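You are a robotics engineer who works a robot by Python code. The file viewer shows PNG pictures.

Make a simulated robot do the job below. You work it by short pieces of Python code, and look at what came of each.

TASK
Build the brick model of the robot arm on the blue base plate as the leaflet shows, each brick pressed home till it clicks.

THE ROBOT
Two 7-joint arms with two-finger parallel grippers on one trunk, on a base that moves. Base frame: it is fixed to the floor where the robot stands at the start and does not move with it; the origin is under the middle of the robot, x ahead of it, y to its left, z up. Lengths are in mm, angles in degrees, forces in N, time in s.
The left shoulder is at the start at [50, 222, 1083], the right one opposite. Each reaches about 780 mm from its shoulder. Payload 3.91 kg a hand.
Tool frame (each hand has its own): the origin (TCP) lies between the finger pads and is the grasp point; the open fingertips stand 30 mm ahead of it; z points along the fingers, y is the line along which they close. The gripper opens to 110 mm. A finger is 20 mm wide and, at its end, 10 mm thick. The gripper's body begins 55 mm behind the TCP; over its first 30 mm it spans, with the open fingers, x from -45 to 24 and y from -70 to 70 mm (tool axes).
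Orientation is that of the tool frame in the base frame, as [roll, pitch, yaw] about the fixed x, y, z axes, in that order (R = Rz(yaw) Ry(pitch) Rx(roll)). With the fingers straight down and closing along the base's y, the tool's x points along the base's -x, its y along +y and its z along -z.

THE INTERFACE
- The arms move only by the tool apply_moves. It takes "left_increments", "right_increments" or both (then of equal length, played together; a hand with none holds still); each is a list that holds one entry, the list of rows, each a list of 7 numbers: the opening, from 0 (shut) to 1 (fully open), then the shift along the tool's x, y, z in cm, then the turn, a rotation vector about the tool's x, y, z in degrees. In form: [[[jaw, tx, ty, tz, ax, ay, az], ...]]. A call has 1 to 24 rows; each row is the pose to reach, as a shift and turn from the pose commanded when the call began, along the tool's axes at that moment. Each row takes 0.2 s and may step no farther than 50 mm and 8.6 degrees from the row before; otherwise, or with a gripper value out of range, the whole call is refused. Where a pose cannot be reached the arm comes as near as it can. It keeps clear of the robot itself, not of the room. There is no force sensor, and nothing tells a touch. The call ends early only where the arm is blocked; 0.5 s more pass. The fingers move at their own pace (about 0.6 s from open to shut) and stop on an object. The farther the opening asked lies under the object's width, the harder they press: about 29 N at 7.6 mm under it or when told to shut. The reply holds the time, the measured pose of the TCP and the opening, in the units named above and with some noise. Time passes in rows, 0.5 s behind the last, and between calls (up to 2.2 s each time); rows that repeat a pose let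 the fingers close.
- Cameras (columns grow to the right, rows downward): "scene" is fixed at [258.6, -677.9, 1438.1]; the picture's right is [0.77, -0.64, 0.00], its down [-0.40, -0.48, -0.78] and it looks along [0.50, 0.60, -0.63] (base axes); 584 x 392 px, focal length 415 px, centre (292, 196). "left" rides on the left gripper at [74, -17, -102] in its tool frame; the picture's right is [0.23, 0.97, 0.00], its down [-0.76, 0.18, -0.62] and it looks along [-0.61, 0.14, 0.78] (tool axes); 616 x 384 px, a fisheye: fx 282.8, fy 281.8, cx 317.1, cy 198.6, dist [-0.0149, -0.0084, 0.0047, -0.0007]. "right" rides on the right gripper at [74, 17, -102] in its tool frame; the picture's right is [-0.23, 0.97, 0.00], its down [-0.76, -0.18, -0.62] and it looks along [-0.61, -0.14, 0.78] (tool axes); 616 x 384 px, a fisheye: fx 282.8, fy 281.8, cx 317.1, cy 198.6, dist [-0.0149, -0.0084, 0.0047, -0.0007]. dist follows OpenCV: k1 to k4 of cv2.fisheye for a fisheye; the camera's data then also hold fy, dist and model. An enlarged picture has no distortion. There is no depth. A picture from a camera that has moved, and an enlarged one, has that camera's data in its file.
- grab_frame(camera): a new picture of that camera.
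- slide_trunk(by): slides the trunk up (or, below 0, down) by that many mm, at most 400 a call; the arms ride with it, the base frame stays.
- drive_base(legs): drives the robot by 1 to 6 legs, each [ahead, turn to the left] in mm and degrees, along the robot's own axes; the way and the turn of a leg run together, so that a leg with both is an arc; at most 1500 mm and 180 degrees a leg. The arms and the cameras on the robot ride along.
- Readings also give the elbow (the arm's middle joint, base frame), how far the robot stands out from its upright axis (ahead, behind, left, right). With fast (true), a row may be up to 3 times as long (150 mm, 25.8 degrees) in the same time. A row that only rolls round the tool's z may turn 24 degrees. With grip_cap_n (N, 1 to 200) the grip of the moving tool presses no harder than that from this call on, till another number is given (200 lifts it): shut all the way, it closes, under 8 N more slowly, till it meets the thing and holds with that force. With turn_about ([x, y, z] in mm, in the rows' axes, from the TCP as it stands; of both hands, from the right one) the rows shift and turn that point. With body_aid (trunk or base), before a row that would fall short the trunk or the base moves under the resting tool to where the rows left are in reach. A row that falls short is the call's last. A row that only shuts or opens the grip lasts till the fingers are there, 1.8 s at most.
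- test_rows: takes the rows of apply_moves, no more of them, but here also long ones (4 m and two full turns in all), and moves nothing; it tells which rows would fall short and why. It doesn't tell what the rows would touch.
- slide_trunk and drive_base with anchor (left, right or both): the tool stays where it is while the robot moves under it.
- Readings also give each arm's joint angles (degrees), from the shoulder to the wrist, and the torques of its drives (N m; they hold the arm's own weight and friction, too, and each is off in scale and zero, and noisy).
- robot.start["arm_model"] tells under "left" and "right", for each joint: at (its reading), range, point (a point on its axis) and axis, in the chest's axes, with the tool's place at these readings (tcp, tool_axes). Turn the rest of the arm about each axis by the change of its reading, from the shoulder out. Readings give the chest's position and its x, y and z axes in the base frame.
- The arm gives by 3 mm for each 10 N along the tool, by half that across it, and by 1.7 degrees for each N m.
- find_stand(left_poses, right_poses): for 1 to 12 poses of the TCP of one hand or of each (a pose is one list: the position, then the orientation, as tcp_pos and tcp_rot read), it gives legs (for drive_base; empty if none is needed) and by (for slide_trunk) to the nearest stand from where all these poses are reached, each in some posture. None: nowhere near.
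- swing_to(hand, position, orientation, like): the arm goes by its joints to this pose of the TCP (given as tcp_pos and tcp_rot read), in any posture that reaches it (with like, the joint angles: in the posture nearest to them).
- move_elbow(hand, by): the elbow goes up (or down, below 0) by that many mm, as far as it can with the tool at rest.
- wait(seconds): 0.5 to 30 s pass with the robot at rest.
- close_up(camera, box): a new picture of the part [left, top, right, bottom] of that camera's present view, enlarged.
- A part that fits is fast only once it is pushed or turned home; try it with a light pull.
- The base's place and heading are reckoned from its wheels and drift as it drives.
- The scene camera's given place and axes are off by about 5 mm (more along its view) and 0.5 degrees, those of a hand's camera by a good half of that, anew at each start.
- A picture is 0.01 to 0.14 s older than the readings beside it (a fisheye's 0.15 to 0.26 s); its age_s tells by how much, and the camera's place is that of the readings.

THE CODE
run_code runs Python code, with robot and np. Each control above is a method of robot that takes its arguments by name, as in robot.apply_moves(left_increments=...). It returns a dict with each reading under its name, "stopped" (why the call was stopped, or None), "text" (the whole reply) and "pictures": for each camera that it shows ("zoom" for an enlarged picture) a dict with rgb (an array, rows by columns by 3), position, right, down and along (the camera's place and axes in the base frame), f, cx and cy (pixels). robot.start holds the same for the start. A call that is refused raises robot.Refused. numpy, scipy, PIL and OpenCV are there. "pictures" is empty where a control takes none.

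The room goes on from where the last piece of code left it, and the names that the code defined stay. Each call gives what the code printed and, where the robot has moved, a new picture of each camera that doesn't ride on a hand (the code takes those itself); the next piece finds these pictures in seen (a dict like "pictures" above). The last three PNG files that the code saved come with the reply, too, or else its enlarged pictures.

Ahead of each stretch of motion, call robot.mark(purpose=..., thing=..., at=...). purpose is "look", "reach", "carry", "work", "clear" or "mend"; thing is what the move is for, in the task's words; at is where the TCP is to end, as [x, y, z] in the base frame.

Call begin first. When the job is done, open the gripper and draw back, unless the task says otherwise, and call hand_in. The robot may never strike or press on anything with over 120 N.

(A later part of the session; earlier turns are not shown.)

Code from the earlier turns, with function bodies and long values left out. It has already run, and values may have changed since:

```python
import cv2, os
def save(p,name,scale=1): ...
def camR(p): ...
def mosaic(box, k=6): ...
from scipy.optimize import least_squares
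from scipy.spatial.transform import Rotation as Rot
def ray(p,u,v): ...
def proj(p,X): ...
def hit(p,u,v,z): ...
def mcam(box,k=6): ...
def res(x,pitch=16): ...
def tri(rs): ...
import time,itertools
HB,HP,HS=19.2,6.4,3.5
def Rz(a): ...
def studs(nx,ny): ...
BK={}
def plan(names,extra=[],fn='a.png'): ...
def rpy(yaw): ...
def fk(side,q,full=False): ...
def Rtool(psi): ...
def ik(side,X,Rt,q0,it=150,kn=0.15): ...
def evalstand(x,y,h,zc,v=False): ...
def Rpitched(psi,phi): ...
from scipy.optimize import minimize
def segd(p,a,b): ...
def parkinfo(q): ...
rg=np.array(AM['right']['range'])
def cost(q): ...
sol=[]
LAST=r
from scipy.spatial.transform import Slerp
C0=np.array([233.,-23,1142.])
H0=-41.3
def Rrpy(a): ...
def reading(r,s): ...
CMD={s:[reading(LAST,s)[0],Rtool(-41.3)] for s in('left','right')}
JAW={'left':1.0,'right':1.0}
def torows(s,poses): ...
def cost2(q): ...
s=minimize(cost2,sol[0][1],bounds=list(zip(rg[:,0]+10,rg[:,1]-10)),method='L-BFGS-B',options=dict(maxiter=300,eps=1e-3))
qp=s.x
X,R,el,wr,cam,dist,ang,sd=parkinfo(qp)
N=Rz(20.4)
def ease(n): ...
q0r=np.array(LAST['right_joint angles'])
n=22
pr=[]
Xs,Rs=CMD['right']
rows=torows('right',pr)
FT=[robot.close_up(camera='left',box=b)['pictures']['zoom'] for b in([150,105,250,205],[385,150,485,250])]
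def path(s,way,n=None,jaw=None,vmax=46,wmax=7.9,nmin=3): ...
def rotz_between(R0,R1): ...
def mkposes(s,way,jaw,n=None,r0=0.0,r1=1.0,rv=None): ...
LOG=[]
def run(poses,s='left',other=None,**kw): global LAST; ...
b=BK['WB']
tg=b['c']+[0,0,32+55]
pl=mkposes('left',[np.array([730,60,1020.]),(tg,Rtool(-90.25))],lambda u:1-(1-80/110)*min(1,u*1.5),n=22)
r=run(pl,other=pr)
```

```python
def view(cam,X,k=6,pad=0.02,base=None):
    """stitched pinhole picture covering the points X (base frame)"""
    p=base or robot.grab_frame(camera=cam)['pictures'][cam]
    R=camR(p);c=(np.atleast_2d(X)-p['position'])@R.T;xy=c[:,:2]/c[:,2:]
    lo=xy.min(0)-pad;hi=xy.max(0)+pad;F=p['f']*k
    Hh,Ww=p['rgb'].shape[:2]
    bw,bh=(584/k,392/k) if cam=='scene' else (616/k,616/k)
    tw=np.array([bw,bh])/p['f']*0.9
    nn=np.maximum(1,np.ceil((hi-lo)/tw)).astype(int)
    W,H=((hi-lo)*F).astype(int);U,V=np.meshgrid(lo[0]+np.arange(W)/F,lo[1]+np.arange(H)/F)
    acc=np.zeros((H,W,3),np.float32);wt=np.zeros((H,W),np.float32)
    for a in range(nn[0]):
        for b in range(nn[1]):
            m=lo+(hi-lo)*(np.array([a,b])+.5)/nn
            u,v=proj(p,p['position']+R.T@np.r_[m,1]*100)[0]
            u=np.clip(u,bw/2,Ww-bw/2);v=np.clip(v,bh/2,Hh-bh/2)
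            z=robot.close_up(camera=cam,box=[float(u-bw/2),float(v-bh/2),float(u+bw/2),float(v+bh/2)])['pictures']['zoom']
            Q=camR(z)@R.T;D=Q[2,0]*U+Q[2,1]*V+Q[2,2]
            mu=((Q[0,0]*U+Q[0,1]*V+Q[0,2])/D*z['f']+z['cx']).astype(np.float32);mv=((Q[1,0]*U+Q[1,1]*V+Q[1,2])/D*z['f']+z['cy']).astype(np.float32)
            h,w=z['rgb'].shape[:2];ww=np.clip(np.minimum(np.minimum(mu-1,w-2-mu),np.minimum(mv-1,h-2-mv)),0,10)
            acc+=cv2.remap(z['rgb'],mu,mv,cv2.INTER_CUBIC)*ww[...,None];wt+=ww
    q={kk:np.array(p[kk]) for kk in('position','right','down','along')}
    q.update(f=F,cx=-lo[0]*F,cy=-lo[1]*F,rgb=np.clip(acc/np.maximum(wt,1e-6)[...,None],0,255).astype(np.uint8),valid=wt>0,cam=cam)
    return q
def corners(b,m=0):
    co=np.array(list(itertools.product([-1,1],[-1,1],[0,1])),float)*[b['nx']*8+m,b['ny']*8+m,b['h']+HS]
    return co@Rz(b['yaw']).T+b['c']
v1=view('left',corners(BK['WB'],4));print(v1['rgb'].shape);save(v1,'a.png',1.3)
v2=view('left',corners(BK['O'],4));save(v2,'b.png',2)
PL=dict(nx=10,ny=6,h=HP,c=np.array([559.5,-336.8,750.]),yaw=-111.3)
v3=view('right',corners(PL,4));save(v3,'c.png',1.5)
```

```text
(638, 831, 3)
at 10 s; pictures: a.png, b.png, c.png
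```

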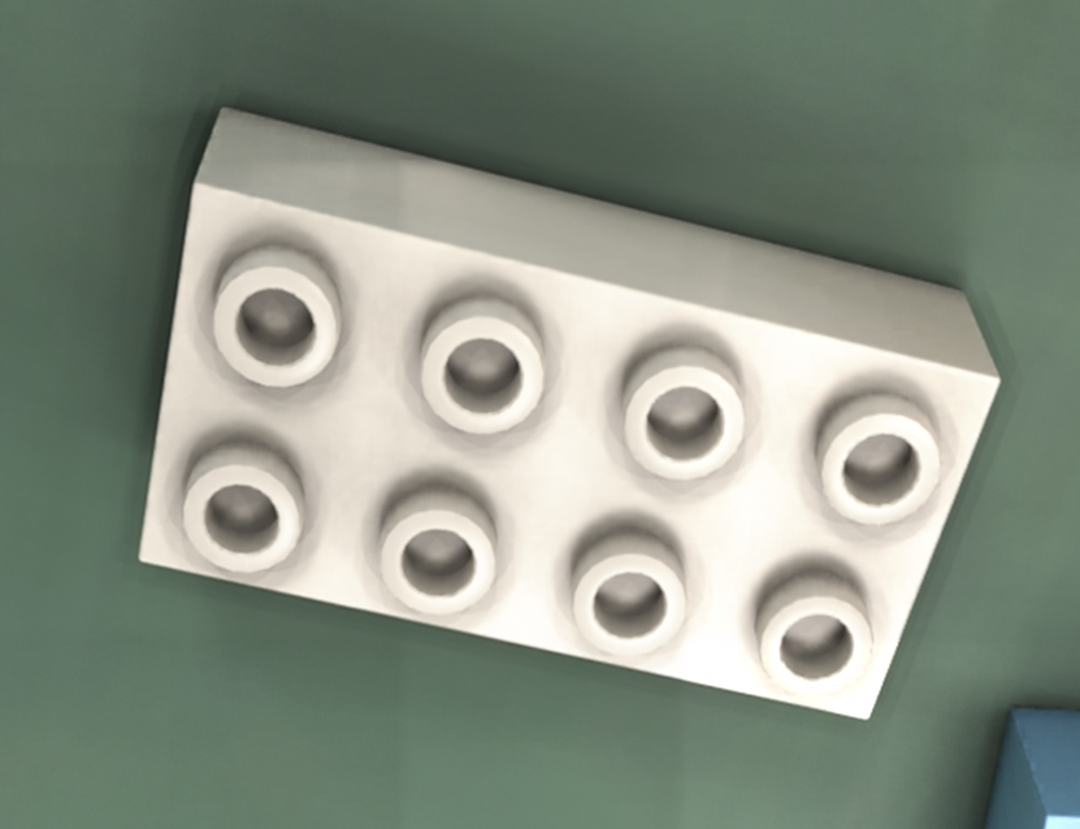

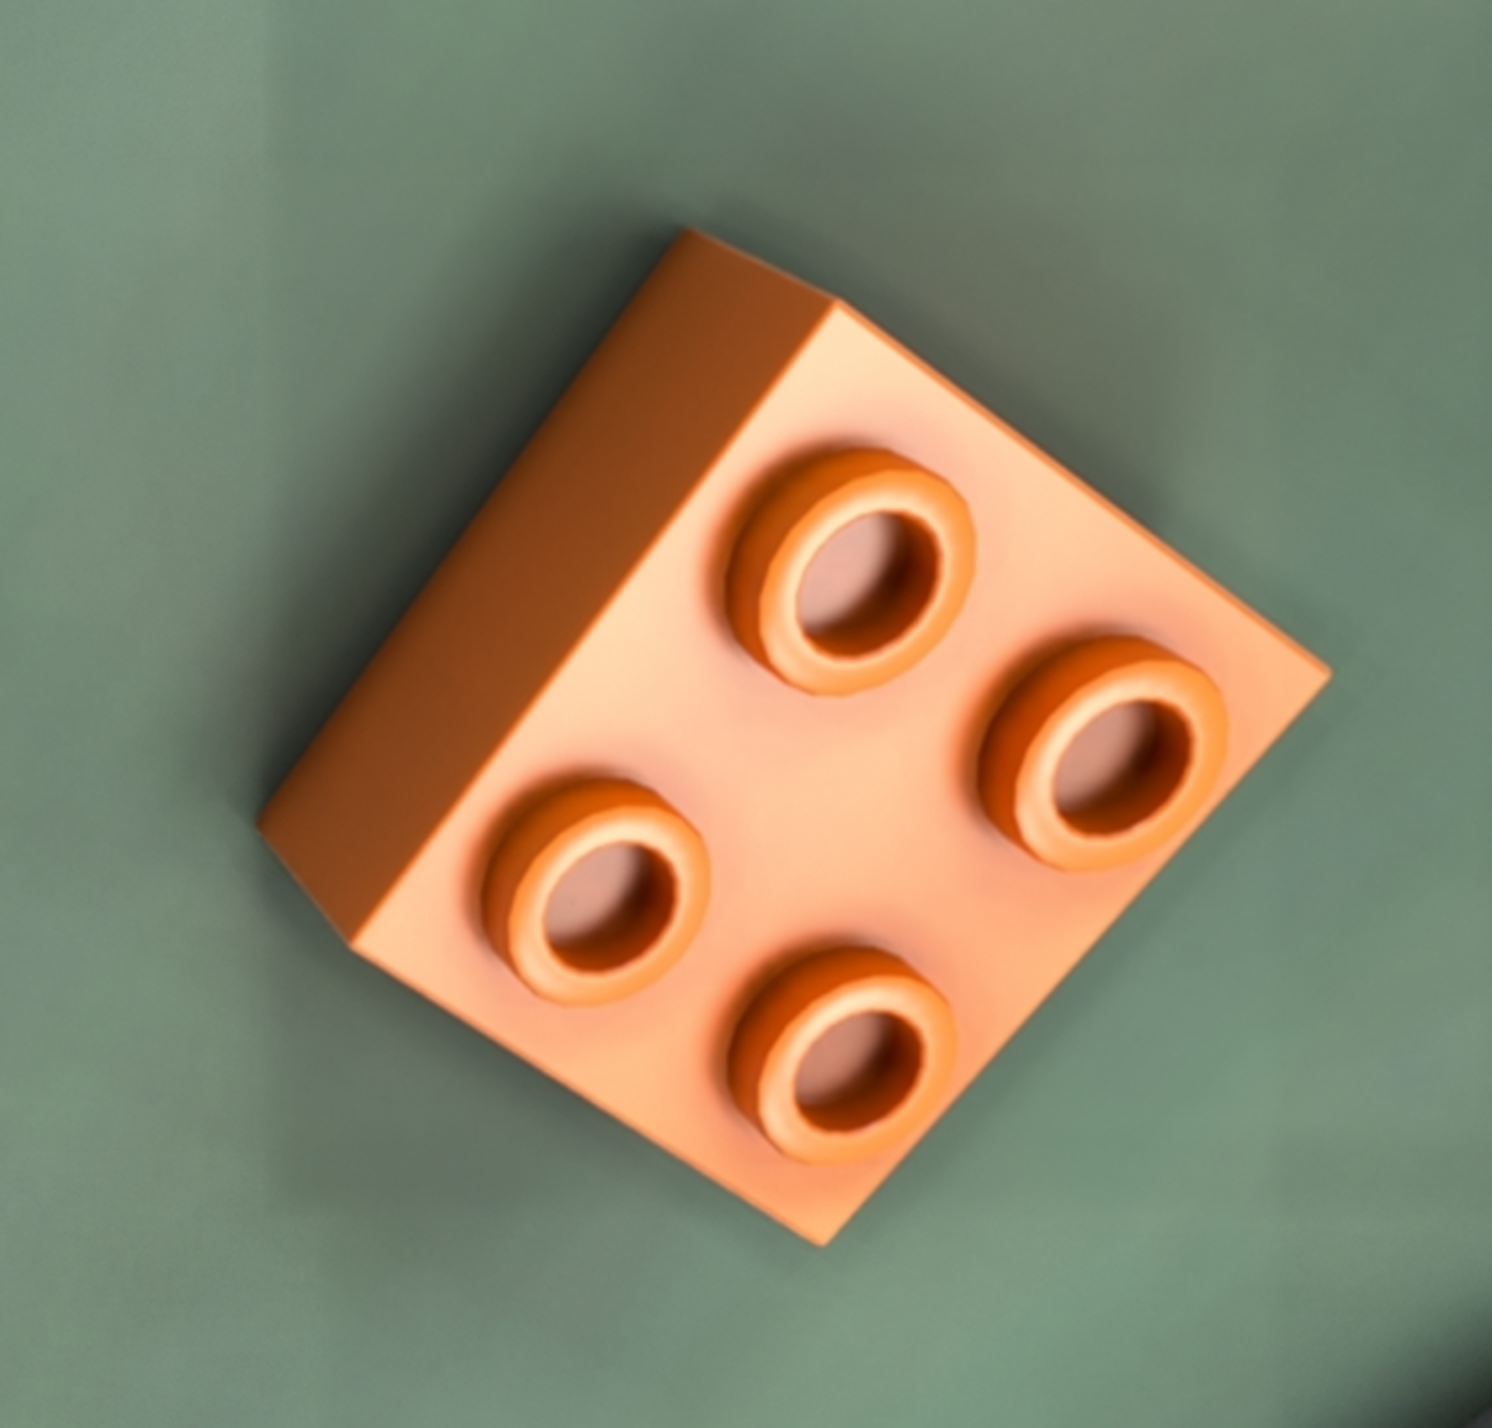

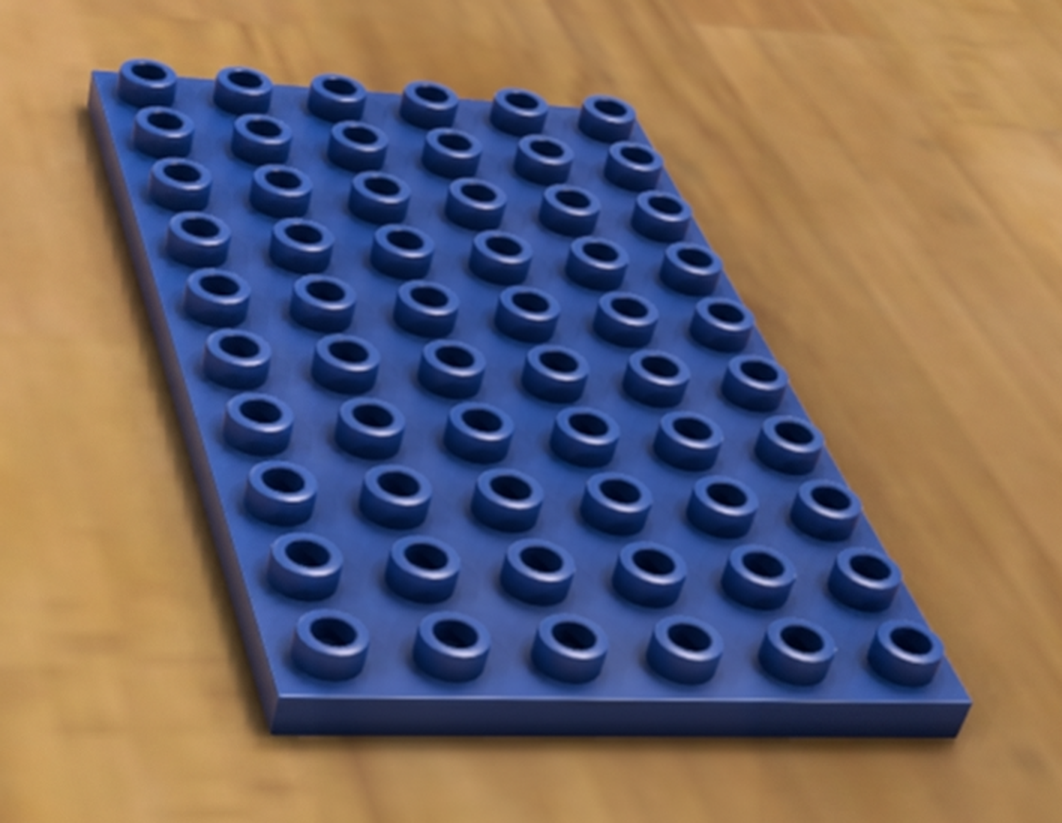

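```python
from scipy.ndimage import map_coordinates
SH=dict(rh=2.9,hs=4.0,m=0.1)
def part(nx,ny,h,off=(0,0,0),kind='b'): return dict(nx=nx,ny=ny,h=h,off=np.array(off,float),kind=kind)
def pstuds(p):
    st=studs(p['nx'],p['ny'])
    if p['kind']=='s': st=st[st[:,0]<0]   # slope: studs on -x side, falls to +x
    return st+p['off']+[0,0,p['h']]
def samples(parts,sh=None,step=1.0,dh=0):
    sh=sh or SH;P=[];T=[];K=[]
    for p in parts:
        a,b,h=p['nx']*8-sh['m'],p['ny']*8-sh['m'],p['h']+dh
        E=[]
        if p['kind']=='s':
            lip=3.6
            for s in(-1,1):
                E+=[((-a,s*b,0),(a,s*b,0)),((-a,s*b,h),(0,s*b,h)),((-a,s*b,0),(-a,s*b,h)),((s*a,-b,0),(s*a,b,0))]
            E+=[((-a,-b,h),(-a,b,h))]
        else:
            for z in(0,h):
                for s in(-1,1): E+=[((-a,s*b,z),(a,s*b,z)),((s*a,-b,z),(s*a,b,z))]
            E+=[((s*a,t*b,0),(s*a,t*b,h)) for s in(-1,1) for t in(-1,1)]
        for A,B in E:
            A=np.array(A,float);B=np.array(B,float);L=np.linalg.norm(B-A);n=max(2,int(round(L/2)*2/step))
            u=(np.arange(n)+1)/(n+1);P.append(A+u[:,None]*(B-A)+p['off']);T.append(np.tile((B-A)/L,(n,1)));K.append(np.zeros(n))
        th=np.arange(20)*np.pi/10
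        for c in pstuds(p):
            P.append(c+np.c_[sh['rh']*np.cos(th),sh['rh']*np.sin(th),np.full(20,sh['hs']+dh)]);T.append(np.c_[-np.sin(th),np.cos(th),0*th]);K.append(np.ones(20))
    return np.vstack(P),np.vstack(T),np.concatenate(K)
def boxes(parts,eps=0.25):
    B=[]
    for p in parts:
        a,b=p['nx']*8-SH['m']-eps,p['ny']*8-SH['m']-eps
        if p['kind']=='s':
            B.append((p['off']+[-a,-b,eps],p['off']+[0,b,p['h']-eps]))
            for k in range(4): B.append((p['off']+[0,-b,eps],p['off']+[4*k+3.7,b,p['h']-3.9*k-3.9]))
        else: B.append((p['off']+[-a,-b,eps],p['off']+[a,b,p['h']-eps]))
        for c in pstuds(p): B.append((c+[-4.7,-4.7,0],c+[4.7,4.7,SH['hs']-0.1]))
    return np.array(B)
def hidden(cam,P,B):
    d=P-cam;d=np.where(np.abs(d)<1e-9,1e-9,d);out=np.zeros(len(P),bool)
    for k in range(0,len(B),40):
        t1=(B[None,k:k+40,0]-cam)/d[:,None];t2=(B[None,k:k+40,1]-cam)/d[:,None]
        tn=np.minimum(t1,t2).max(2);tf=np.maximum(t1,t2).min(2)
        out|=((tn<tf)&(tn<1)&(tf>0)).any(1)
    return out
def visible(v,P,parts,X,R,occ=()):
    ok=~hidden(R.T@(v['position']-X),P,boxes(parts));W=P@R.T+X
    for B,Xo,Ro in occ: ok&=~hidden(Ro.T@(v['position']-Xo),(W-Xo)@Ro,B)
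    uv=proj(v,W);h,w=v['rgb'].shape[:2]
    ok&=(uv[:,0]>4)&(uv[:,0]<w-5)&(uv[:,1]>4)&(uv[:,1]<h-5)
    ok[ok]&=v['valid'][uv[ok,1].astype(int),uv[ok,0].astype(int)]
    return ok
def prep(v):
    if 'gx' not in v:
        im=np.sqrt(v['rgb'].astype(np.float32)+6)*16;im=cv2.GaussianBlur(im,(0,0),1.0 if v['cam']!='scene' else .7)
        v['gx']=cv2.Sobel(im,-1,1,0,ksize=3)/8;v['gy']=cv2.Sobel(im,-1,0,1,ksize=3)/8
def edgeresp(v,uv,nr,K):
    """uv (N,M,2), nr (N,2)"""
    mu=uv[...,0].astype(np.float32);mv=uv[...,1].astype(np.float32)
    g=cv2.remap(v['gx'],mu,mv,cv2.INTER_LINEAR)*nr[:,None,0,None]+cv2.remap(v['gy'],mu,mv,cv2.INTER_LINEAR)*nr[:,None,1,None]
    return np.where(K[:,None]>0,np.maximum(g.mean(2),0),np.sqrt((g**2).mean(2)))
def normals(v,W,Tw):
    uv=proj(v,W);t=proj(v,W+0.1*Tw)-uv;t/=np.linalg.norm(t,axis=1)[:,None]+1e-12
    return uv,np.c_[-t[:,1],t[:,0]],t
def applyd(X,R,d): return X+d[:3],Rot.from_rotvec(np.radians(d[3:6])).as_matrix()@R
def coarse(v,parts,X,R,occ=(),rng=5,yaws=(0,),axes=None,st=0.5):
    prep(v);P,T,K=samples(parts,step=2);ok=visible(v,P,parts,X,R,occ);P,T,K=P[ok],T[ok],K[ok]
    axes=np.eye(3)[:2] if axes is None else np.array(axes);g=np.arange(-rng,rng+.01,st);best=(-1,)
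    D=np.array([a*axes[0]+b*axes[1] for a in g for b in g])
    for y in yaws:
        Ry=Rz(y)@R;W=P@Ry.T+X;uv,nr,t=normals(v,W,T@Ry.T)
        UV=proj(v,(W[:,None]+D[None]).reshape(-1,3)).reshape(len(W),len(D),2)
        sc=np.sqrt(edgeresp(v,UV,nr,K)).mean(0);k=sc.argmax()
        if sc[k]>best[0]: best=(sc[k],X+D[k],Ry)
    return best[1],best[2]
def fit(v,parts,X,R,occ=(),dof=(0,1,2,5),rngs=(1.2,.7,.4,.3),shape=False,prior=None,verb=True,name=''):
    prep(v);dof=list(dof);sh=dict(SH);dh=0;X00,R00=X,R
    P,T,K=samples(parts);ok=visible(v,P,parts,X,R,occ)
    for rg_ in rngs:
        P,T,K=[a[ok] for a in samples(parts,sh,dh=dh)]
        W=P@R.T+X;uv,nr,t=normals(v,W,T@R.T);mmpx=np.linalg.norm(W.mean(0)-v['position'])/v['f']
        rp=max(2.0,rg_/mmpx);s=np.linspace(-rp,rp,2*int(rp*2)+1)
        e=sum(edgeresp(v,uv[:,None]+s[None,:,None]*nr[:,None]+o*t[:,None],nr,K) for o in(-1.5,0,1.5))/3
        ee=e*np.exp(-0.5*(s/rp)**2*.6);k=ee[:,1:-1].argmax(1)+1;i=np.arange(len(k))
        for _ in range(2): k=np.clip(k+(e[i,k+1]>e[i,k])-(e[i,k-1]>e[i,k]).astype(int),1,len(s)-2)
        a,b,c=e[i,k-1],e[i,k],e[i,k+1];good=(b>=a)&(b>=c)&(b>0.9)
        off=s[k]+np.clip(0.5*(a-c)/np.minimum(a-2*b+c,-1e-6),-1,1)*(s[1]-s[0])
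        w=np.sqrt(np.clip(b/6,0,1))*good;tgt=uv+off[:,None]*nr
        def res(x):
            d=np.zeros(6);d[dof]=x[:len(dof)];X2,R2=applyd(X,R,d);PP=P
            if shape: PP=samples(parts,dict(rh=sh['rh']+x[-4],hs=sh['hs']+x[-3],m=sh['m']+x[-2]),dh=dh+x[-1])[0][ok]
            r=w*((proj(v,PP@R2.T+X2)-tgt)*nr).sum(1)
            if prior is not None: r=np.r_[r,np.r_[X2-X00,Rot.from_matrix(R2@R00.T).as_rotvec(degrees=True)]/np.array(prior)]
            return r
        so=least_squares(res,np.zeros(len(dof)+4*shape),loss='cauchy',f_scale=0.7 if v['cam']!='scene' else .4,diff_step=None,x_scale=1.0)
        d=np.zeros(6);d[dof]=so.x[:len(dof)];X,R=applyd(X,R,d)
        if shape: sh=dict(rh=sh['rh']+so.x[-4],hs=sh['hs']+so.x[-3],m=sh['m']+so.x[-2]);dh+=so.x[-1]
    r=so.fun[:len(w)][good]/w[good];inl=(np.abs(r)<1.0).sum()/len(w)
    if verb: print(name,'X',X.round(2),'ypr',Rot.from_matrix(R).as_euler('ZYX',degrees=True).round(2),'n',len(w),'inl %.2f'%inl,'mad %.2fpx'%np.median(np.abs(r)),({k:round(x,2) for k,x in sh.items()},round(dh,2)) if shape else '')
    v.setdefault('ov',[]).append(proj(v,P@R.T+X));v['inl']=inl
    return X,R
def ov(v,scale=1,flip=None):
    im=cv2.resize(v['rgb'],None,fx=scale,fy=scale,interpolation=cv2.INTER_AREA if scale<1 else cv2.INTER_CUBIC)
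    im=(255*(im/255.)**0.75).astype(np.uint8)
    for uv,col in zip(v.get('ov',[]),itertools.cycle([(255,0,0),(0,255,0),(255,0,255)])):
        for u in uv: cv2.circle(im,(int(((u[0]+.5)*scale-.5)*16),int(((u[1]+.5)*scale-.5)*16)),14,col,-1,cv2.LINE_AA,4)
    return im
def bparts(n):
    b=BK[n];return [part(b['nx'],b['ny'],b['h'],kind='s' if n=='SL' else 'b')]
VV={}
for n in['WB','O','KP1','B1']:
    b=BK[n];v=view('left',corners(b,4));VV[n]=v
    X,R=coarse(v,bparts(n),b['c'],Rz(b['yaw']),rng=7,yaws=(-2,0,2))
    X,R=fit(v,bparts(n),X,R,name=n,rngs=(2,1.2,.7,.4));v['ov']=[]
    X,R=fit(v,bparts(n),X,R,shape=True,name=n,rngs=(1,.7,.4,.3));print(b['c'].round(1),b['yaw'])
save(ov(VV['WB']),'a.png');save(ov(VV['KP1']),'b.png')
PP=[part(10,6,HP)]
X,R=coarse(v3,PP,PL['c'],Rz(PL['yaw']),rng=7,yaws=(-1,0,1));X,R=fit(v3,PP,X,R,name='plate right');v3['ov']=[];fit(v3,PP,X,R,shape=True,dof=range(6));save(ov(v3,1.5),'c.png')
```

```text
WB X [729.84 124.04 763.08] ypr [-0.61  0.    0.  ] n 462 inl 0.73 mad 0.29px 
WB X [729.75 124.47 763.98] ypr [-0.61  0.    0.  ] n 462 inl 0.96 mad 0.18px ({'rh': np.float64(2.95), 'hs': np.float64(4.19), 'm': np.float64(0.26)}, np.float64(-0.09))
[727. 123. 762.] -0.25
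O X [797.23 167.53 762.57] ypr [-15.97   0.     0.  ] n 289 inl 0.56 mad 0.79px 
O X [796.62 167.73 763.82] ypr [-15.99   0.     0.  ] n 288 inl 0.81 mad 0.21px ({'rh': np.float64(3.0), 'hs': np.float64(3.7), 'm': np.float64(0.22)}, np.float64(0.16))
[793.2 167.4 762. ] -16.0
KP1 X [635.88 121.4  761.23] ypr [-38.52   0.     0.  ] n 293 inl 0.73 mad 0.57px 
KP1 X [637.05 122.57 764.35] ypr [-38.52   0.     0.  ] n 293 inl 0.88 mad 0.21px ({'rh': np.float64(2.9), 'hs': np.float64(4.17), 'm': np.float64(0.34)}, np.float64(-0.35))
[634.5 120.3 762. ] -38.25
B1 X [652.82 173.72 762.35] ypr [1.67 0.   0.  ] n 245 inl 0.64 mad 0.54px 
Traceback (most recent call last):
  File "code18", line 116, in <module>
    X,R=fit(v,bparts(n),X,R,shape=True,name=n,rngs=(1,.7,.4,.3));print(b['c'].round(1),b['yaw'])
        ~~~^^^^^^^^^^^^^^^^^^^^^^^^^^^^^^^^^^^^^^^^^^^^^^^^^^^^^
  File "code18", line 96, in fit
    so=least_squares(res,np.zeros(len(dof)+4*shape),loss='cauchy',f_scale=0.7 if v['cam']!='scene' else .4,diff_step=None,x_scale=1.0)
  File "code18", line 92, in res
    if shape: PP=samples(parts,dict(rh=sh['rh']+x[-4],hs=sh['hs']+x[-3],m=sh['m']+x[-2]),dh=dh+x[-1])[0][ok]
                 ~~~~~~~~~~~~~~~~~~~~~~~~~~~~~~~~~~~~~~~~~~~~~~~~~~~~~~~~~~~~~~~~~~~~~~~~~~~~~~~~~~~~~~~^^^^
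IndexError: boolean index did not match indexed array along axis 0; size of axis is 304 but size of corresponding boolean axis is 312
at 10 s; pictures: 130_zoom.png, 132_zoom.png, 133_zoom.png
```

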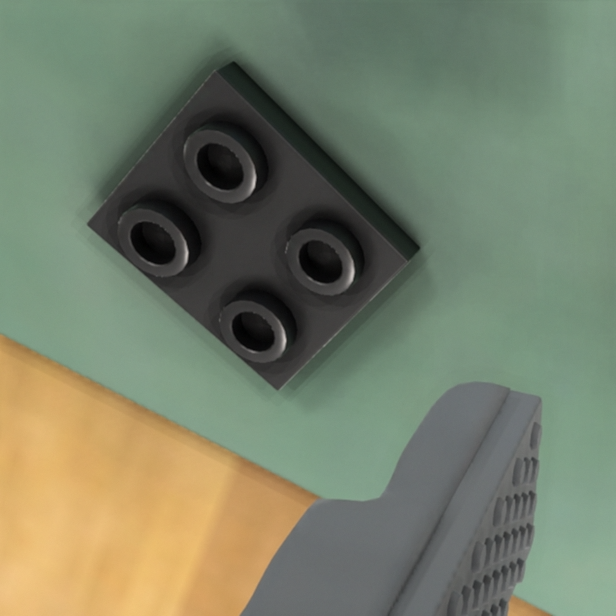

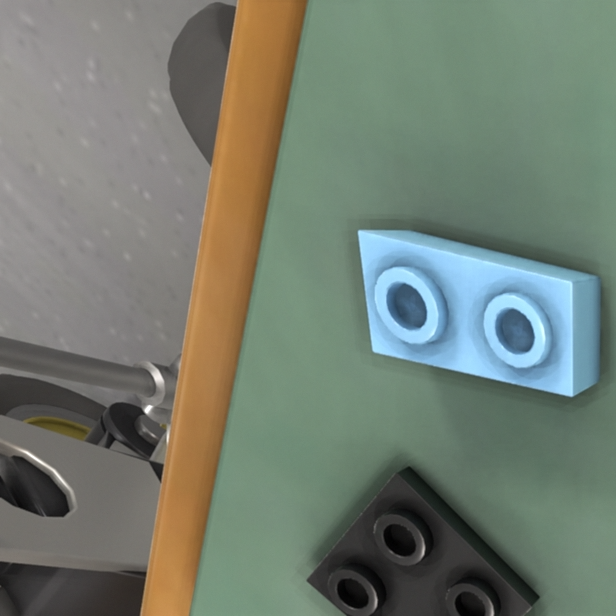

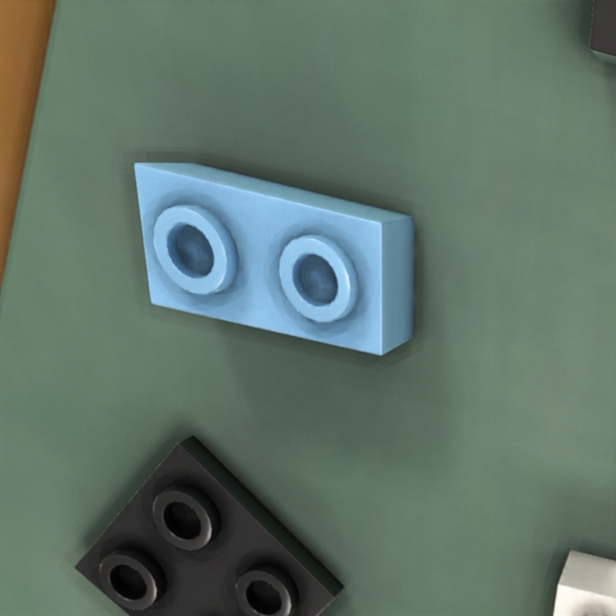

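```python
import inspect
_src='''
def samples(parts,sh=None,step=1.0,dh=0):
    sh=sh or SH;P=[];T=[];K=[]
    def edges(p,m,dh):
        a,b,h=p['nx']*8-m,p['ny']*8-m,p['h']+dh;E=[]
        if p['kind']=='s':
            for s in(-1,1): E+=[((-a,s*b,0),(a,s*b,0)),((-a,s*b,h),(0,s*b,h)),((-a,s*b,0),(-a,s*b,h)),((s*a,-b,0),(s*a,b,0))]
            E+=[((-a,-b,h),(-a,b,h))]
        else:
            for z in(0,h):
                for s in(-1,1): E+=[((-a,s*b,z),(a,s*b,z)),((s*a,-b,z),(s*a,b,z))]
            E+=[((s*a,t*b,0),(s*a,t*b,h)) for s in(-1,1) for t in(-1,1)]
        return np.array(E,float)
    for p in parts:
        for (A,B),(A0,B0) in zip(edges(p,sh['m'],dh),edges(p,0,0)):
            L=np.linalg.norm(B-A);n=max(2,int(np.linalg.norm(B0-A0)/step)-1)
            u=(np.arange(n)+1)/(n+1);P.append(A+u[:,None]*(B-A)+p['off']);T.append(np.tile((B-A)/L,(n,1)));K.append(np.zeros(n))
        th=np.arange(20)*np.pi/10
        for c in pstuds(p):
            P.append(c+np.c_[sh['rh']*np.cos(th),sh['rh']*np.sin(th),np.full(20,sh['hs']+dh)]);T.append(np.c_[-np.sin(th),np.cos(th),0*th]);K.append(np.ones(20))
    return np.vstack(P),np.vstack(T),np.concatenate(K)
'''
exec(_src)
SH.update(rh=2.95,hs=4.0,m=0.25)
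for n in['WB','O','KP1','B1']:
    b=BK[n];v=VV[n];v['ov']=[]
    X,R=coarse(v,bparts(n),b['c']+[0,0,1.5],Rz(b['yaw']),rng=7,yaws=(-2,0,2))
    X,R=fit(v,bparts(n),X,R,name=n,rngs=(2,1.2,.7,.4))
    X,R=fit(v,bparts(n),X,R,name=n,dof=range(6));v['ov']=[]
    X,R=fit(v,bparts(n),X,R,shape=True,dof=range(6),name=n,rngs=(.7,.4,.3))
save(ov(VV['WB']),'a.png')
PP=[part(10,6,HP)]
X,R=coarse(v3,PP,PL['c'],Rz(PL['yaw']),rng=7,yaws=(-1,0,1));X,R=fit(v3,PP,X,R,name='plate right');v3['ov']=[];fit(v3,PP,X,R,shape=True,dof=range(6));save(ov(v3,1.5),'c.png')
v4=view('scene',corners(PL,4))
X,R=coarse(v4,PP,PL['c'],Rz(PL['yaw']),rng=5,yaws=(-1,0,1));X,R=fit(v4,PP,X,R,name='plate scene');v4['ov']=[];fit(v4,PP,X,R,shape=True,dof=range(6));
```

```text
WB X [729.76 124.43 763.88] ypr [-0.6  0.   0. ] n 452 inl 0.94 mad 0.26px 
WB X [729.69 124.46 763.92] ypr [-0.68  0.24  0.06] n 452 inl 0.96 mad 0.22px 
WB X [729.69 124.53 764.16] ypr [-0.69  0.23  0.17] n 453 inl 0.98 mad 0.13px ({'rh': np.float64(2.96), 'hs': np.float64(4.14), 'm': np.float64(0.25)}, np.float64(-0.26))
O X [796.56 167.76 763.91] ypr [-16.03   0.     0.  ] n 278 inl 0.77 mad 0.60px 
O X [796.61 167.82 763.66] ypr [-15.99   0.31   0.19] n 278 inl 0.79 mad 0.45px 
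O X [796.03 168.   765.05] ypr [-15.9    0.85   0.26] n 280 inl 0.91 mad 0.20px ({'rh': np.float64(3.0), 'hs': np.float64(3.82), 'm': np.float64(0.28)}, np.float64(-0.6))
KP1 X [636.55 122.07 762.89] ypr [-38.5   0.    0. ] n 283 inl 0.81 mad 0.55px 
KP1 X [636.49 121.98 762.74] ypr [-38.45  -0.23  -0.18] n 283 inl 0.86 mad 0.52px 
KP1 X [636.94 122.46 764.1 ] ypr [-3.849e+01 -3.000e-02 -2.600e-01] n 283 inl 0.91 mad 0.15px ({'rh': np.float64(2.9), 'hs': np.float64(4.21), 'm': np.float64(0.33)}, np.float64(-0.33))
B1 X [653.53 173.98 764.39] ypr [1.65 0.   0.  ] n 233 inl 0.71 mad 0.52px 
B1 X [653.37 174.05 764.22] ypr [1.64 0.3  0.34] n 233 inl 0.95 mad 0.23px 
B1 X [653.03 173.91 763.03] ypr [1.61 0.53 0.26] n 233 inl 0.95 mad 0.19px ({'rh': np.float64(2.94), 'hs': np.float64(4.17), 'm': np.float64(0.2)}, np.float64(0.35))
plate right X [ 557.21 -339.66  754.72] ypr [-112.14    0.      0.  ] n 1810 inl 0.69 mad 0.60px 
 X [ 556.27 -340.7   755.71] ypr [-112.41   -0.27    0.17] n 1810 inl 1.00 mad 0.14px ({'rh': np.float64(2.76), 'hs': np.float64(4.28), 'm': np.float64(0.22)}, np.float64(-0.5))
plate scene X [ 559.32 -336.96  751.52] ypr [-111.33    0.      0.  ] n 1978 inl 0.95 mad 0.16px 
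 X [ 559.17 -337.03  751.7 ] ypr [-1.113e+02  7.000e-02 -2.900e-01] n 1978 inl 0.96 mad 0.10px ({'rh': np.float64(2.95), 'hs': np.float64(4.1), 'm': np.float64(0.33)}, np.float64(-0.05))
at 10 s; pictures: a.png, c.png
```

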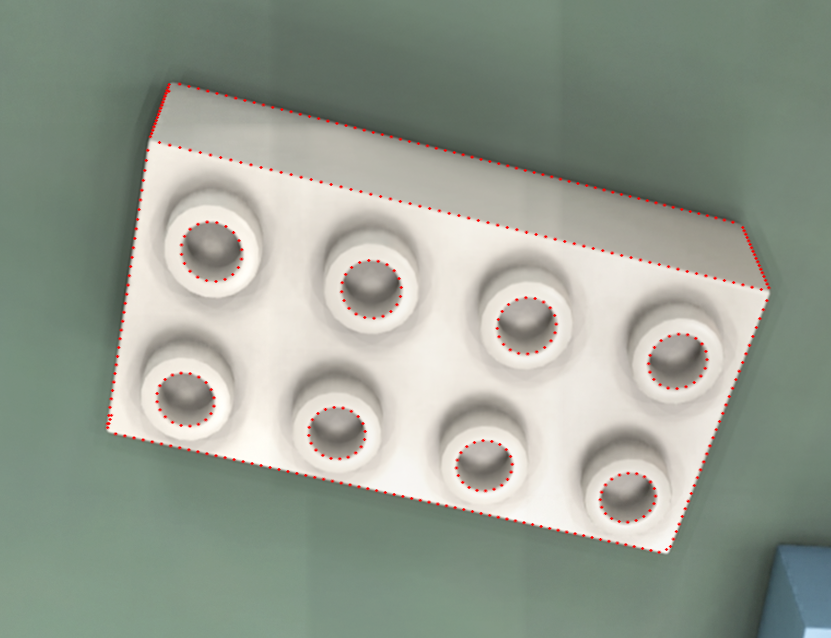

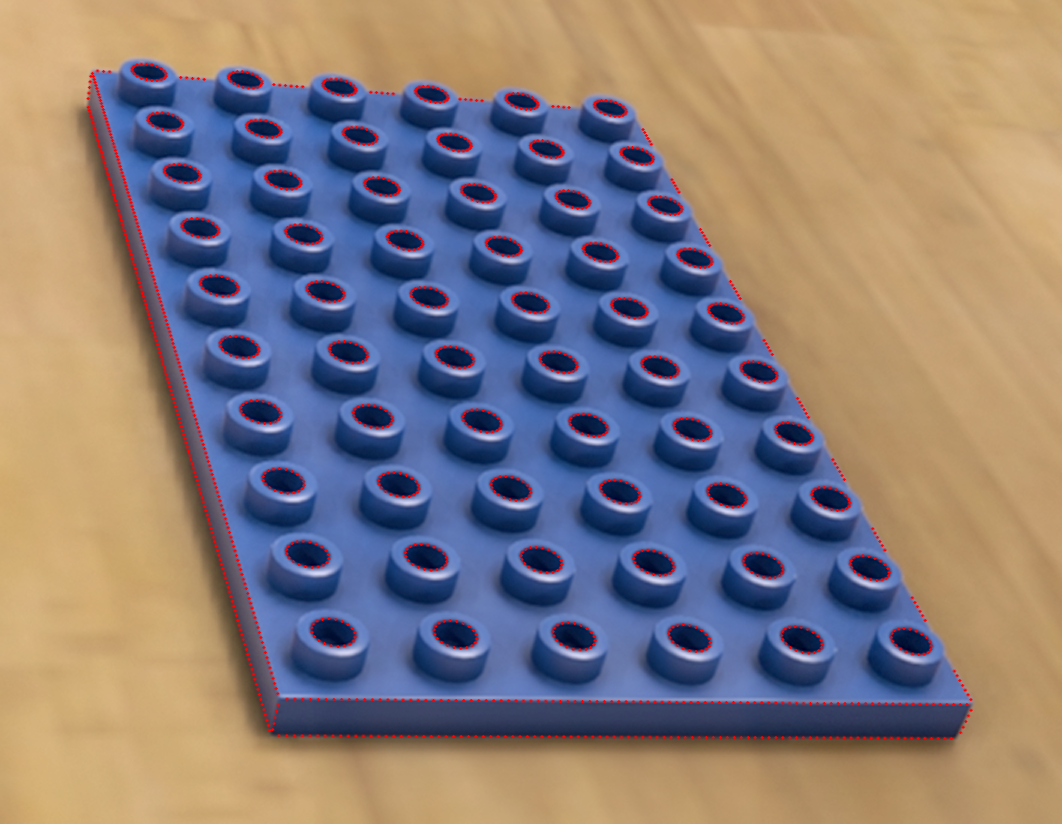

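```python
SH.update(rh=2.95,hs=4.05,m=0.25)
exec(_src.replace("a,b,h=p['nx']*8-m,p['ny']*8-m,p['h']+dh;E=[]","a,b,h=p['nx']*8-m,p['ny']*8-m,p['h']+dh-0.3;E=[]").replace("return np.array(E,float)","return np.array(E,float)+[0,0,0.15]"))
pl_=robot.grab_frame(camera='left')['pictures']['left']
for p,r in[(pl_,LAST),(FT[0],None)]:
    X,R=reading(r,'left') if r else (np.array([679.4,-156.0,1050.8]),Rrpy([-179.9,0,138.7]))
    print(R.T@(p['position']-X),(camR(p)@R).round(4))
RC=camR(pl_)@reading(LAST,'left')[1];u_,_,vt=np.linalg.svd(RC);RC=u_@vt
def toolcam(p,tc,RC): 
    q=dict(p);q['position']=np.array(tc);q['right'],q['down'],q['along']=RC;return q
obs=[(FT[0],(567.5,222),(10,-55.05,30)),(FT[0],(567.5,440),(-10,-55.05,30)),(FT[1],(1064-800.8,163),(10,55.05,30)),(FT[1],(961-800.8,345),(-10,55.05,30))]
def res(x): return np.concatenate([proj(toolcam(p,x[:3],RC),np.array(X)*[x[3],1,1])[0]-((np.array(uv)+.5)/1.3-.5) for p,uv,X in obs])
so=least_squares(res,[74,-17,-102,1]);print(so.x,so.fun.round(1))
va=view('left',reading(LAST,'left')[0]+np.array([[12,-55,32],[-12,-38,32],[12,-55,10],[-12,-38,10]])@reading(LAST,'left')[1].T,pad=0.0)
vb=view('left',reading(LAST,'left')[0]+np.array([[12,55,32],[-12,38,32],[12,55,10],[-12,38,10]])@reading(LAST,'left')[1].T,pad=0.03)
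for v,s in((va,-1),(vb,1)):
    q=toolcam(v,so.x[:3],RC);Pp=np.array([(x,s*40.05,30) for x in np.linspace(-10,10,11)]+[(x,s*40.05,z) for x in(-10,10) for z in np.linspace(10,30,11)]+[(10,s*y,30) for y in np.linspace(40,50,6)])
    v['ov']=[proj(q,Pp)]
save(ov(va,2),'a.png');save(ov(vb,1.5),'b.png')
```

```text
[  74.87038987  -17.20974411 -102.57011957] [[ 2.271e-01  9.738e-01  6.000e-04]
 [-7.612e-01  1.779e-01 -6.236e-01]
 [-6.075e-01  1.411e-01  7.818e-01]]
[  74.32225267  -16.48811322 -102.2713786 ] [[ 0.2275  0.9738 -0.002 ]
 [-0.7614  0.1766 -0.6238]
 [-0.6072  0.1434  0.7816]]
[ 71.74003292 -18.34532006 -96.51698103   0.9674847 ] [-0.3  0.5  0.3 -0.4 -0.4 -0.8  0.4  0.7]
at 10 s; pictures: a.png, b.png
```

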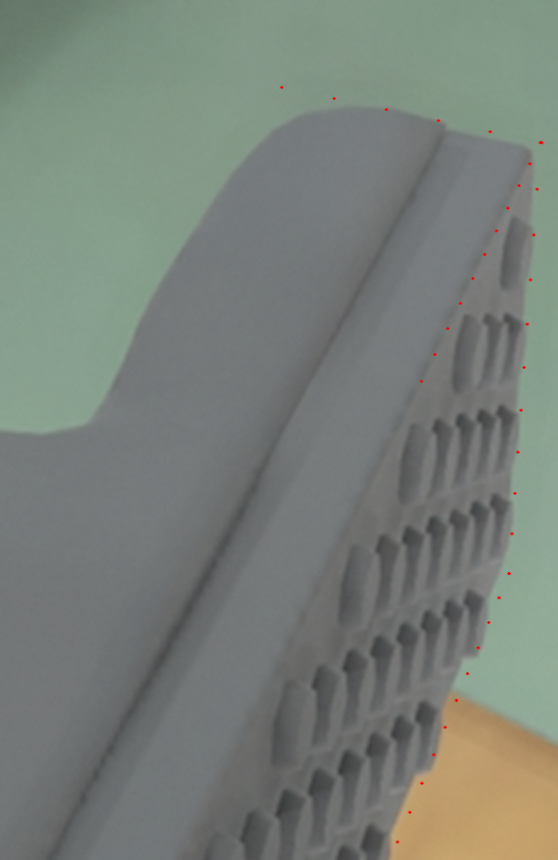

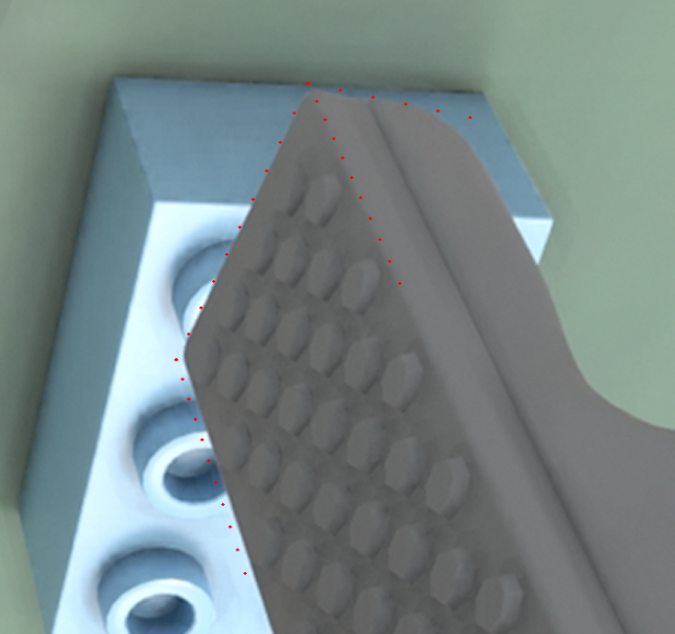

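```python
obs=[(p,uv,(X[0],np.sign(X[1])*55.55,30)) for p,uv,X in obs]
so=least_squares(res,[74,-17,-102,1]);TC=so.x[:3].copy();print(so.x)
CAL={'left':[TC,RC]}
_view=view
def campose(cam,p):
    q=dict(p)
    if cam=='left':
        X,R=CMD['left'];q['position']=X+R@CAL['left'][0];q['right'],q['down'],q['along']=CAL['left'][1]@R.T
    elif cam in CAL:
        q['position']=CAL[cam][0];q['right'],q['down'],q['along']=CAL[cam][1]
    return q
def view(cam,X,k=6,pad=0.02):
    p0=robot.grab_frame(camera=cam)['pictures'][cam];p=campose(cam,p0)
    R=camR(p);c=(np.atleast_2d(X)-p['position'])@R.T;xy=c[:,:2]/c[:,2:]
    lo=xy.min(0)-pad;hi=xy.max(0)+pad;F=p['f']*k
    if cam!='scene': lo=np.maximum(lo,[-1.1,-0.85]);hi=np.minimum(hi,[1.1,0.3])
    Hh,Ww=p['rgb'].shape[:2]
    bw,bh=(584/k,392/k) if cam=='scene' else (616/k,616/k)
    tw=np.array([bw,bh])/p['f']*0.9
    nn=np.maximum(1,np.ceil((hi-lo)/tw)).astype(int)
    W,H=((hi-lo)*F).astype(int);U,V=np.meshgrid((lo[0]+np.arange(W)/F).astype(np.float32),(lo[1]+np.arange(H)/F).astype(np.float32))
    acc=np.zeros((H,W,3),np.float32);wt=np.zeros((H,W),np.float32)
    for a in range(nn[0]):
        for b in range(nn[1]):
            m=lo+(hi-lo)*(np.array([a,b])+.5)/nn
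            u,v=proj(p,p['position']+R.T@np.r_[m,1]*100)[0]
            u=np.clip(u,bw/2,Ww-bw/2);v=np.clip(v,bh/2,Hh-bh/2)
            z=robot.close_up(camera=cam,box=[float(u-bw/2),float(v-bh/2),float(u+bw/2),float(v+bh/2)])['pictures']['zoom']
            assert np.abs(camR(z)-camR(p0)).max()<1e-3
            mu=(U*z['f']+z['cx']).astype(np.float32);mv=(V*z['f']+z['cy']).astype(np.float32)
            h,w=z['rgb'].shape[:2];ww=np.clip(np.minimum(np.minimum(mu-1,w-2-mu),np.minimum(mv-1,h-2-mv)),0,60)
            acc+=cv2.remap(z['rgb'],mu,mv,cv2.INTER_CUBIC)*ww[...,None];wt+=ww
    q={kk:np.array(p[kk]) for kk in('position','right','down','along')}
    q.update(f=F,cx=-lo[0]*F,cy=-lo[1]*F,rgb=np.clip(acc/np.maximum(wt,1e-6)[...,None],0,255).astype(np.uint8),valid=wt>0,cam=cam)
    return q
def handocc(w=None):
    w=(LAST['left_grip_width'] if w is None else w)/2
    B=[((-10.5,w-.3,12),(10.5,w+10.5,30.3)),((-11.5,w-.3,-60),(11.5,w+17,12))]
    B+=[((a[0],-b[1],a[2]),(b[0],-a[1],b[2])) for a,b in B]+[((-45,-70,-120),(24,70,-54))]
    return (np.array(B,float),CMD['left'][0],CMD['left'][1])
ONMAT=set(BK);DM=np.zeros(3)
def matocc(n): return [(boxes(bparts(m)),BK[m]['c']+DM,Rz(BK[m]['yaw'])) for m in ONMAT if m!=n and np.linalg.norm(BK[m]['c']-BK[n]['c'])<110]
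def findbrick(n,rng=6,fn='a.png',sc=0.6):
    b=dict(BK[n]);b['c']=b['c']+DM;v=view('left',corners(b,4));oc=[handocc()]+matocc(n)
    X,R=coarse(v,bparts(n),b['c'],Rz(b['yaw']),oc,rng=rng,yaws=(-1.5,0,1.5))
    X,R=fit(v,bparts(n),X,R,oc,rngs=(2,1.2,.7,.4),verb=False);v['ov']=[]
    X,R=fit(v,bparts(n),X,R,oc,dof=range(6),name=n,prior=[9,9,9,.15,.15,9]);print('  vs map',(X-BK[n]['c']).round(1))
    if fn: save(ov(v,sc),fn)
    return X,R
def clearance(n,X,R,w):
    out=[]
    g=np.array([(x,s*y,0) for x in np.linspace(-11,11,12) for y in np.linspace(w/2,w/2+12,5) for s in(-1,1)])@R.T+X
    for m in ONMAT:
        if m==n: continue
        b=BK[m];l=np.abs((g-b['c']-DM)@Rz(b['yaw']))[:,:2]-[b['nx']*8,b['ny']*8]
        out.append((round(float(np.linalg.norm(np.maximum(l,0),axis=1).min()),1),m))
    return sorted(out)[:2]
DM=np.array([1,0,-2.])
Xb,Rb=findbrick('WB');DM=Xb-BK['WB']['c']
for n in['O','KP1','B1']: findbrick(n,fn=None)
yawof=lambda R:np.degrees(np.arctan2(R[1,0],R[0,0]))
psi=yawof(Rb)-90;Xg=Xb+[0,0,6.5+30]
print(Xg,psi,clearance('WB',Xg,Rtool(psi),80))
```

```text
[ 72.39162268 -18.51194422 -97.66609076   0.97627203]
WB X [727.96 123.18 760.65] ypr [-0.86  0.08  0.17] n 449 inl 0.99 mad 0.19px 
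  vs map [ 0.9  0.1 -1.3]
O X [794.84 166.34 760.69] ypr [-16.09   0.11   0.24] n 276 inl 0.70 mad 0.39px 
  vs map [ 1.6 -1.  -1.3]
KP1 X [634.85 120.98 759.43] ypr [-38.65  -0.13  -0.15] n 283 inl 0.90 mad 0.22px 
  vs map [ 0.3  0.7 -2.6]
B1 X [651.82 172.92 760.79] ypr [1.5  0.1  0.39] n 230 inl 0.95 mad 0.18px 
  vs map [ 1.8  0.4 -1.2]
[727.96287499 123.18450664 797.15028505] -90.86393978766249 [(9.2, 'B3B'), (18.0, 'KP1')]
at 10 s; pictures: a.png
```

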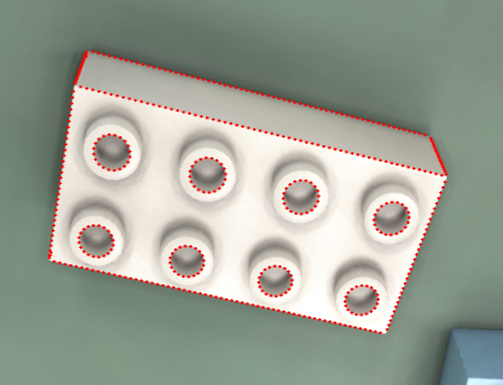

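```python
def pick(n,Xg,psi,thing):
    robot.mark(purpose='reach',thing=thing,at=list(map(float,Xg)))
    X0=CMD['left'][0];top=np.array([Xg[0],Xg[1],Xg[2]+0.55*(X0[2]-Xg[2])])
    ps=mkposes('left',[top,(Xg,Rtool(psi))],JAW['left'],n=5,r1=0.55)
    ps+= [ps[-1]]+[(ps[-1][0],ps[-1][1],0.0)]
    return run(ps)
def held(n,X,R,fn='a.png',sc=0.6,rng=2.5,verb=True):
    """fit the brick in the hand; returns pose in the tool frame"""
    b=dict(BK[n]);b['c']=X;b['yaw']=yawof(R);v=view('left',corners(b,3));oc=[handocc()]
    Xt,Rt=CMD['left']
    X,R=coarse(v,bparts(n),X,R,oc,rng=rng,yaws=(-1,0,1))
    X,R=fit(v,bparts(n),X,R,oc,rngs=(1.5,1,.6),verb=False);v['ov']=[]
    X,R=fit(v,bparts(n),X,R,oc,dof=range(6),name='held '+n,verb=verb)
    H=(Rt.T@(X-Xt),Rt.T@R)
    print('  in tool',H[0].round(2))
    if fn: save(ov(v,sc),fn)
    return H
pick('WB',Xg,psi,'white 2x4 brick')
HLD=held('WB',Xb,Rb,sc=0.8)
```

```text
t 11.8 cmd [728.  123.2 797.2] read-cmd [-0.6 -1.3 -0.2] [ 0.    0.1  -0.24] w 62.5 q [ 61.  94. -95. 115.  76. -59. -25.] chest z 1141.0  
held WB X [727.87 122.92 761.5 ] ypr [-0.53  0.2   0.05] n 358 inl 0.89 mad 0.14px 
  in tool [-0.26 -0.09 35.65]
at 12 s; pictures: scene, a.png
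```

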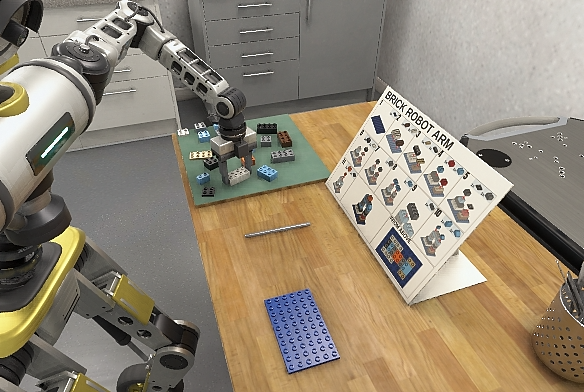

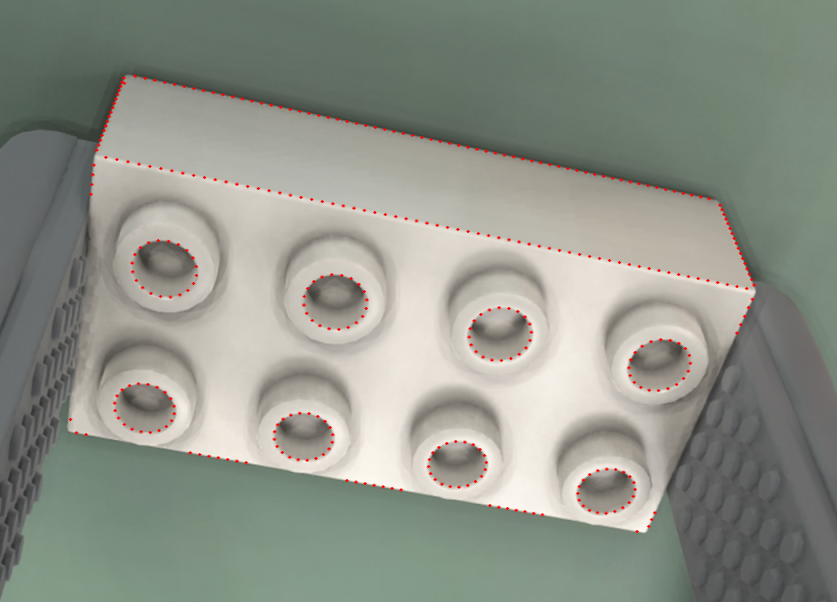

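```python
def slot(i0,i1,j0,j1,lev,h,kind='b'): return part(i1-i0+1,j1-j0+1,h,(((i0+i1)/2-4.5)*16,((j0+j1)/2-2.5)*16,HP+lev*HP),kind)
SLOT={'WB':slot(3,4,1,4,0,HB),'WA':slot(1,2,1,4,0,HB),'BR':slot(7,8,1,4,0,HB),
'K4':slot(1,4,2,3,3,HB),'T':slot(7,8,1,4,3,HP),'B2':slot(2,3,2,3,6,HB),'R':slot(7,8,2,3,4,HB),
'GC':slot(2,3,2,3,9,HB),'KP1':slot(7,8,2,3,7,HP),'WP':slot(7,8,2,3,8,HP),'K2':slot(7,8,2,3,9,HB),
'GB':slot(2,3,2,3,12,HB),'GA':slot(7,8,2,3,12,HB),'B3A':slot(2,4,2,3,15,HB),'B3B':slot(6,8,2,3,15,HB),
'G4':slot(3,6,2,3,18,HB),'B1':slot(2,2,2,3,18,HB),'SL':slot(7,8,2,3,18,HB,'s'),'KP2':slot(4,5,2,3,21,HP),'O':slot(4,5,2,3,22,HB)}
BUILT=[]
def model(extra=()): return [part(10,6,HP)]+[SLOT[k] for k in list(BUILT)+list(extra)]
PLX=np.array([559.,-337.5,750.]);PLR=Rz(-111.3)
def slotpose(n,H):
    """world pose of the brick n in its slot, with the symmetry that keeps the tool at psi=-111"""
    X=PLX+PLR@SLOT[n]['off'];Rt=Rtool(yawof(PLR))
    Rs=max([PLR@Rz(a) for a in(0,90,180,270)],key=lambda R:np.trace(R.T@Rt@H[1]))
    return X,Rs
def toolfor(n,H,up=0,d=(0,0,0)):
    X,R=slotpose(n,H);Rt=R@H[1].T
    return X+PLR@(np.array(d,float)+[0,0,up])-Rt@H[0],Rt
def topz(): return PLX[2]+max(p['off'][2]+p['h'] for p in model())+4
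def carry(n,H,thing,up=16,d=(0,0,0),rv=None,extra=None,test=True):
    Xt,Rt=toolfor(n,H,up,d);Rt=Rtool(yawof(Rt)+180);X0=CMD['left'][0]
    zc=max(topz()+36+30,Xt[2]+25);z0=max(X0[2]+60,min(zc,X0[2]+75))
    way=[X0+[0,0,45],np.r_[X0[:2]+0.12*(Xt-X0)[:2],z0+12]]+(extra or [])+[np.r_[Xt[:2]+0.14*(X0-Xt)[:2],zc+8],np.r_[Xt[:2],zc-5],(Xt,Rt)]
    ps=mkposes('left',way,0.0,r0=0.07,r1=0.92,rv=rv)
    if test and len(ps)<=24:
        t=robot.test_rows(left_increments=[torows('left',ps)])['text']
        assert t.startswith('every row'),t
    robot.mark(purpose='carry',thing=thing,at=list(map(float,Xt)))
    ONMAT.discard(n);print(len(ps),'rows')
    return run(ps)
def heldworld(H): return CMD['left'][0]+CMD['left'][1]@H[0],CMD['left'][1]@H[1]
def modelpts(extra=(),m=3):
    return np.vstack([np.array(list(itertools.product([-1,1],[-1,1],[0,1])))*[p['nx']*8+m,p['ny']*8+m,p['h']+4]+p['off'] for p in model(extra)])@PLR.T+PLX
def rel(n,Xh,Rh,Xp,Rp):
    d=Rp.T@(Xh-Xp)-SLOT[n]['off'];Rr=Rp.T@Rh;Rs=max([Rz(a) for a in(0,90,180,270)],key=lambda R:np.trace(R.T@Rr))
    return d,Rot.from_matrix(Rr@Rs.T).as_rotvec(degrees=True)
def look(n,H,rng=2.5,fn='a.png',sc=0.45,yaws=(-.5,0,.5),update=True,k=6):
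    global PLX,PLR
    Xh,Rh=heldworld(H);b=dict(BK[n]);b['c']=Xh;b['yaw']=yawof(Rh)
    v=view('left',np.vstack([modelpts(),corners(b,3)]),k=k);oc=[handocc()]
    Xh,Rh=coarse(v,bparts(n),Xh,Rh,oc,rng=1.5,st=.25)
    Xh,Rh=fit(v,bparts(n),Xh,Rh,oc,rngs=(.8,.5),verb=False);v['ov']=[]
    Xh,Rh=fit(v,bparts(n),Xh,Rh,oc,dof=range(6),name='held',rngs=(.6,.4,.3))
    oc=oc+[(boxes(bparts(n),eps=-0.5),Xh,Rh)]
    Xp,Rp=coarse(v,model(),PLX,PLR,oc,rng=rng,yaws=yaws)
    Xp,Rp=fit(v,model(),Xp,Rp,oc,rngs=(2,1.2,.7),verb=False,dof=range(6));v['ov']=v['ov'][:1]
    Xp,Rp=fit(v,model(),Xp,Rp,oc,dof=range(6),name='model',rngs=(.6,.4,.3))
    Xt,Rt=CMD['left'];H=(Rt.T@(Xh-Xt),Rt.T@Rh)
    d,a=rel(n,Xh,Rh,Xp,Rp);print('  in tool',H[0].round(2),' REL to seat',d.round(2),'tilt/yaw',a.round(2))
    if update: PLX,PLR=Xp,Rp
    if fn: save(ov(v,sc),fn)
    return H
carry('WB',HLD,'white 2x4 brick')
HLD=look('WB',HLD,rng=7,yaws=(-1,-.5,0,.5,1),sc=0.6)
```

```text
14 rows
t 15.0 cmd [ 564.9 -322.3  808. ] read-cmd [-0.2  1.1  0.2] [ 0.17  0.15 -0.26] w 62.5 q [ 71.  10. -92.  78.  73. -81.  -1.] chest z 1144.0  
held X [ 564.68 -322.49  772.42] ypr [-21.37   0.27   0.16] n 358 inl 0.94 mad 0.17px 
model X [ 558.25 -334.13  748.46] ypr [-1.1174e+02  1.8000e-01 -9.0000e-02] n 1168 inl 0.34 mad 0.84px 
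  in tool [-0.24 -0.13 35.63]  REL to seat [ 2.73  1.62 17.52] tilt/yaw [-0.17 -0.02  0.37]
at 15 s; pictures: scene, a.png
```

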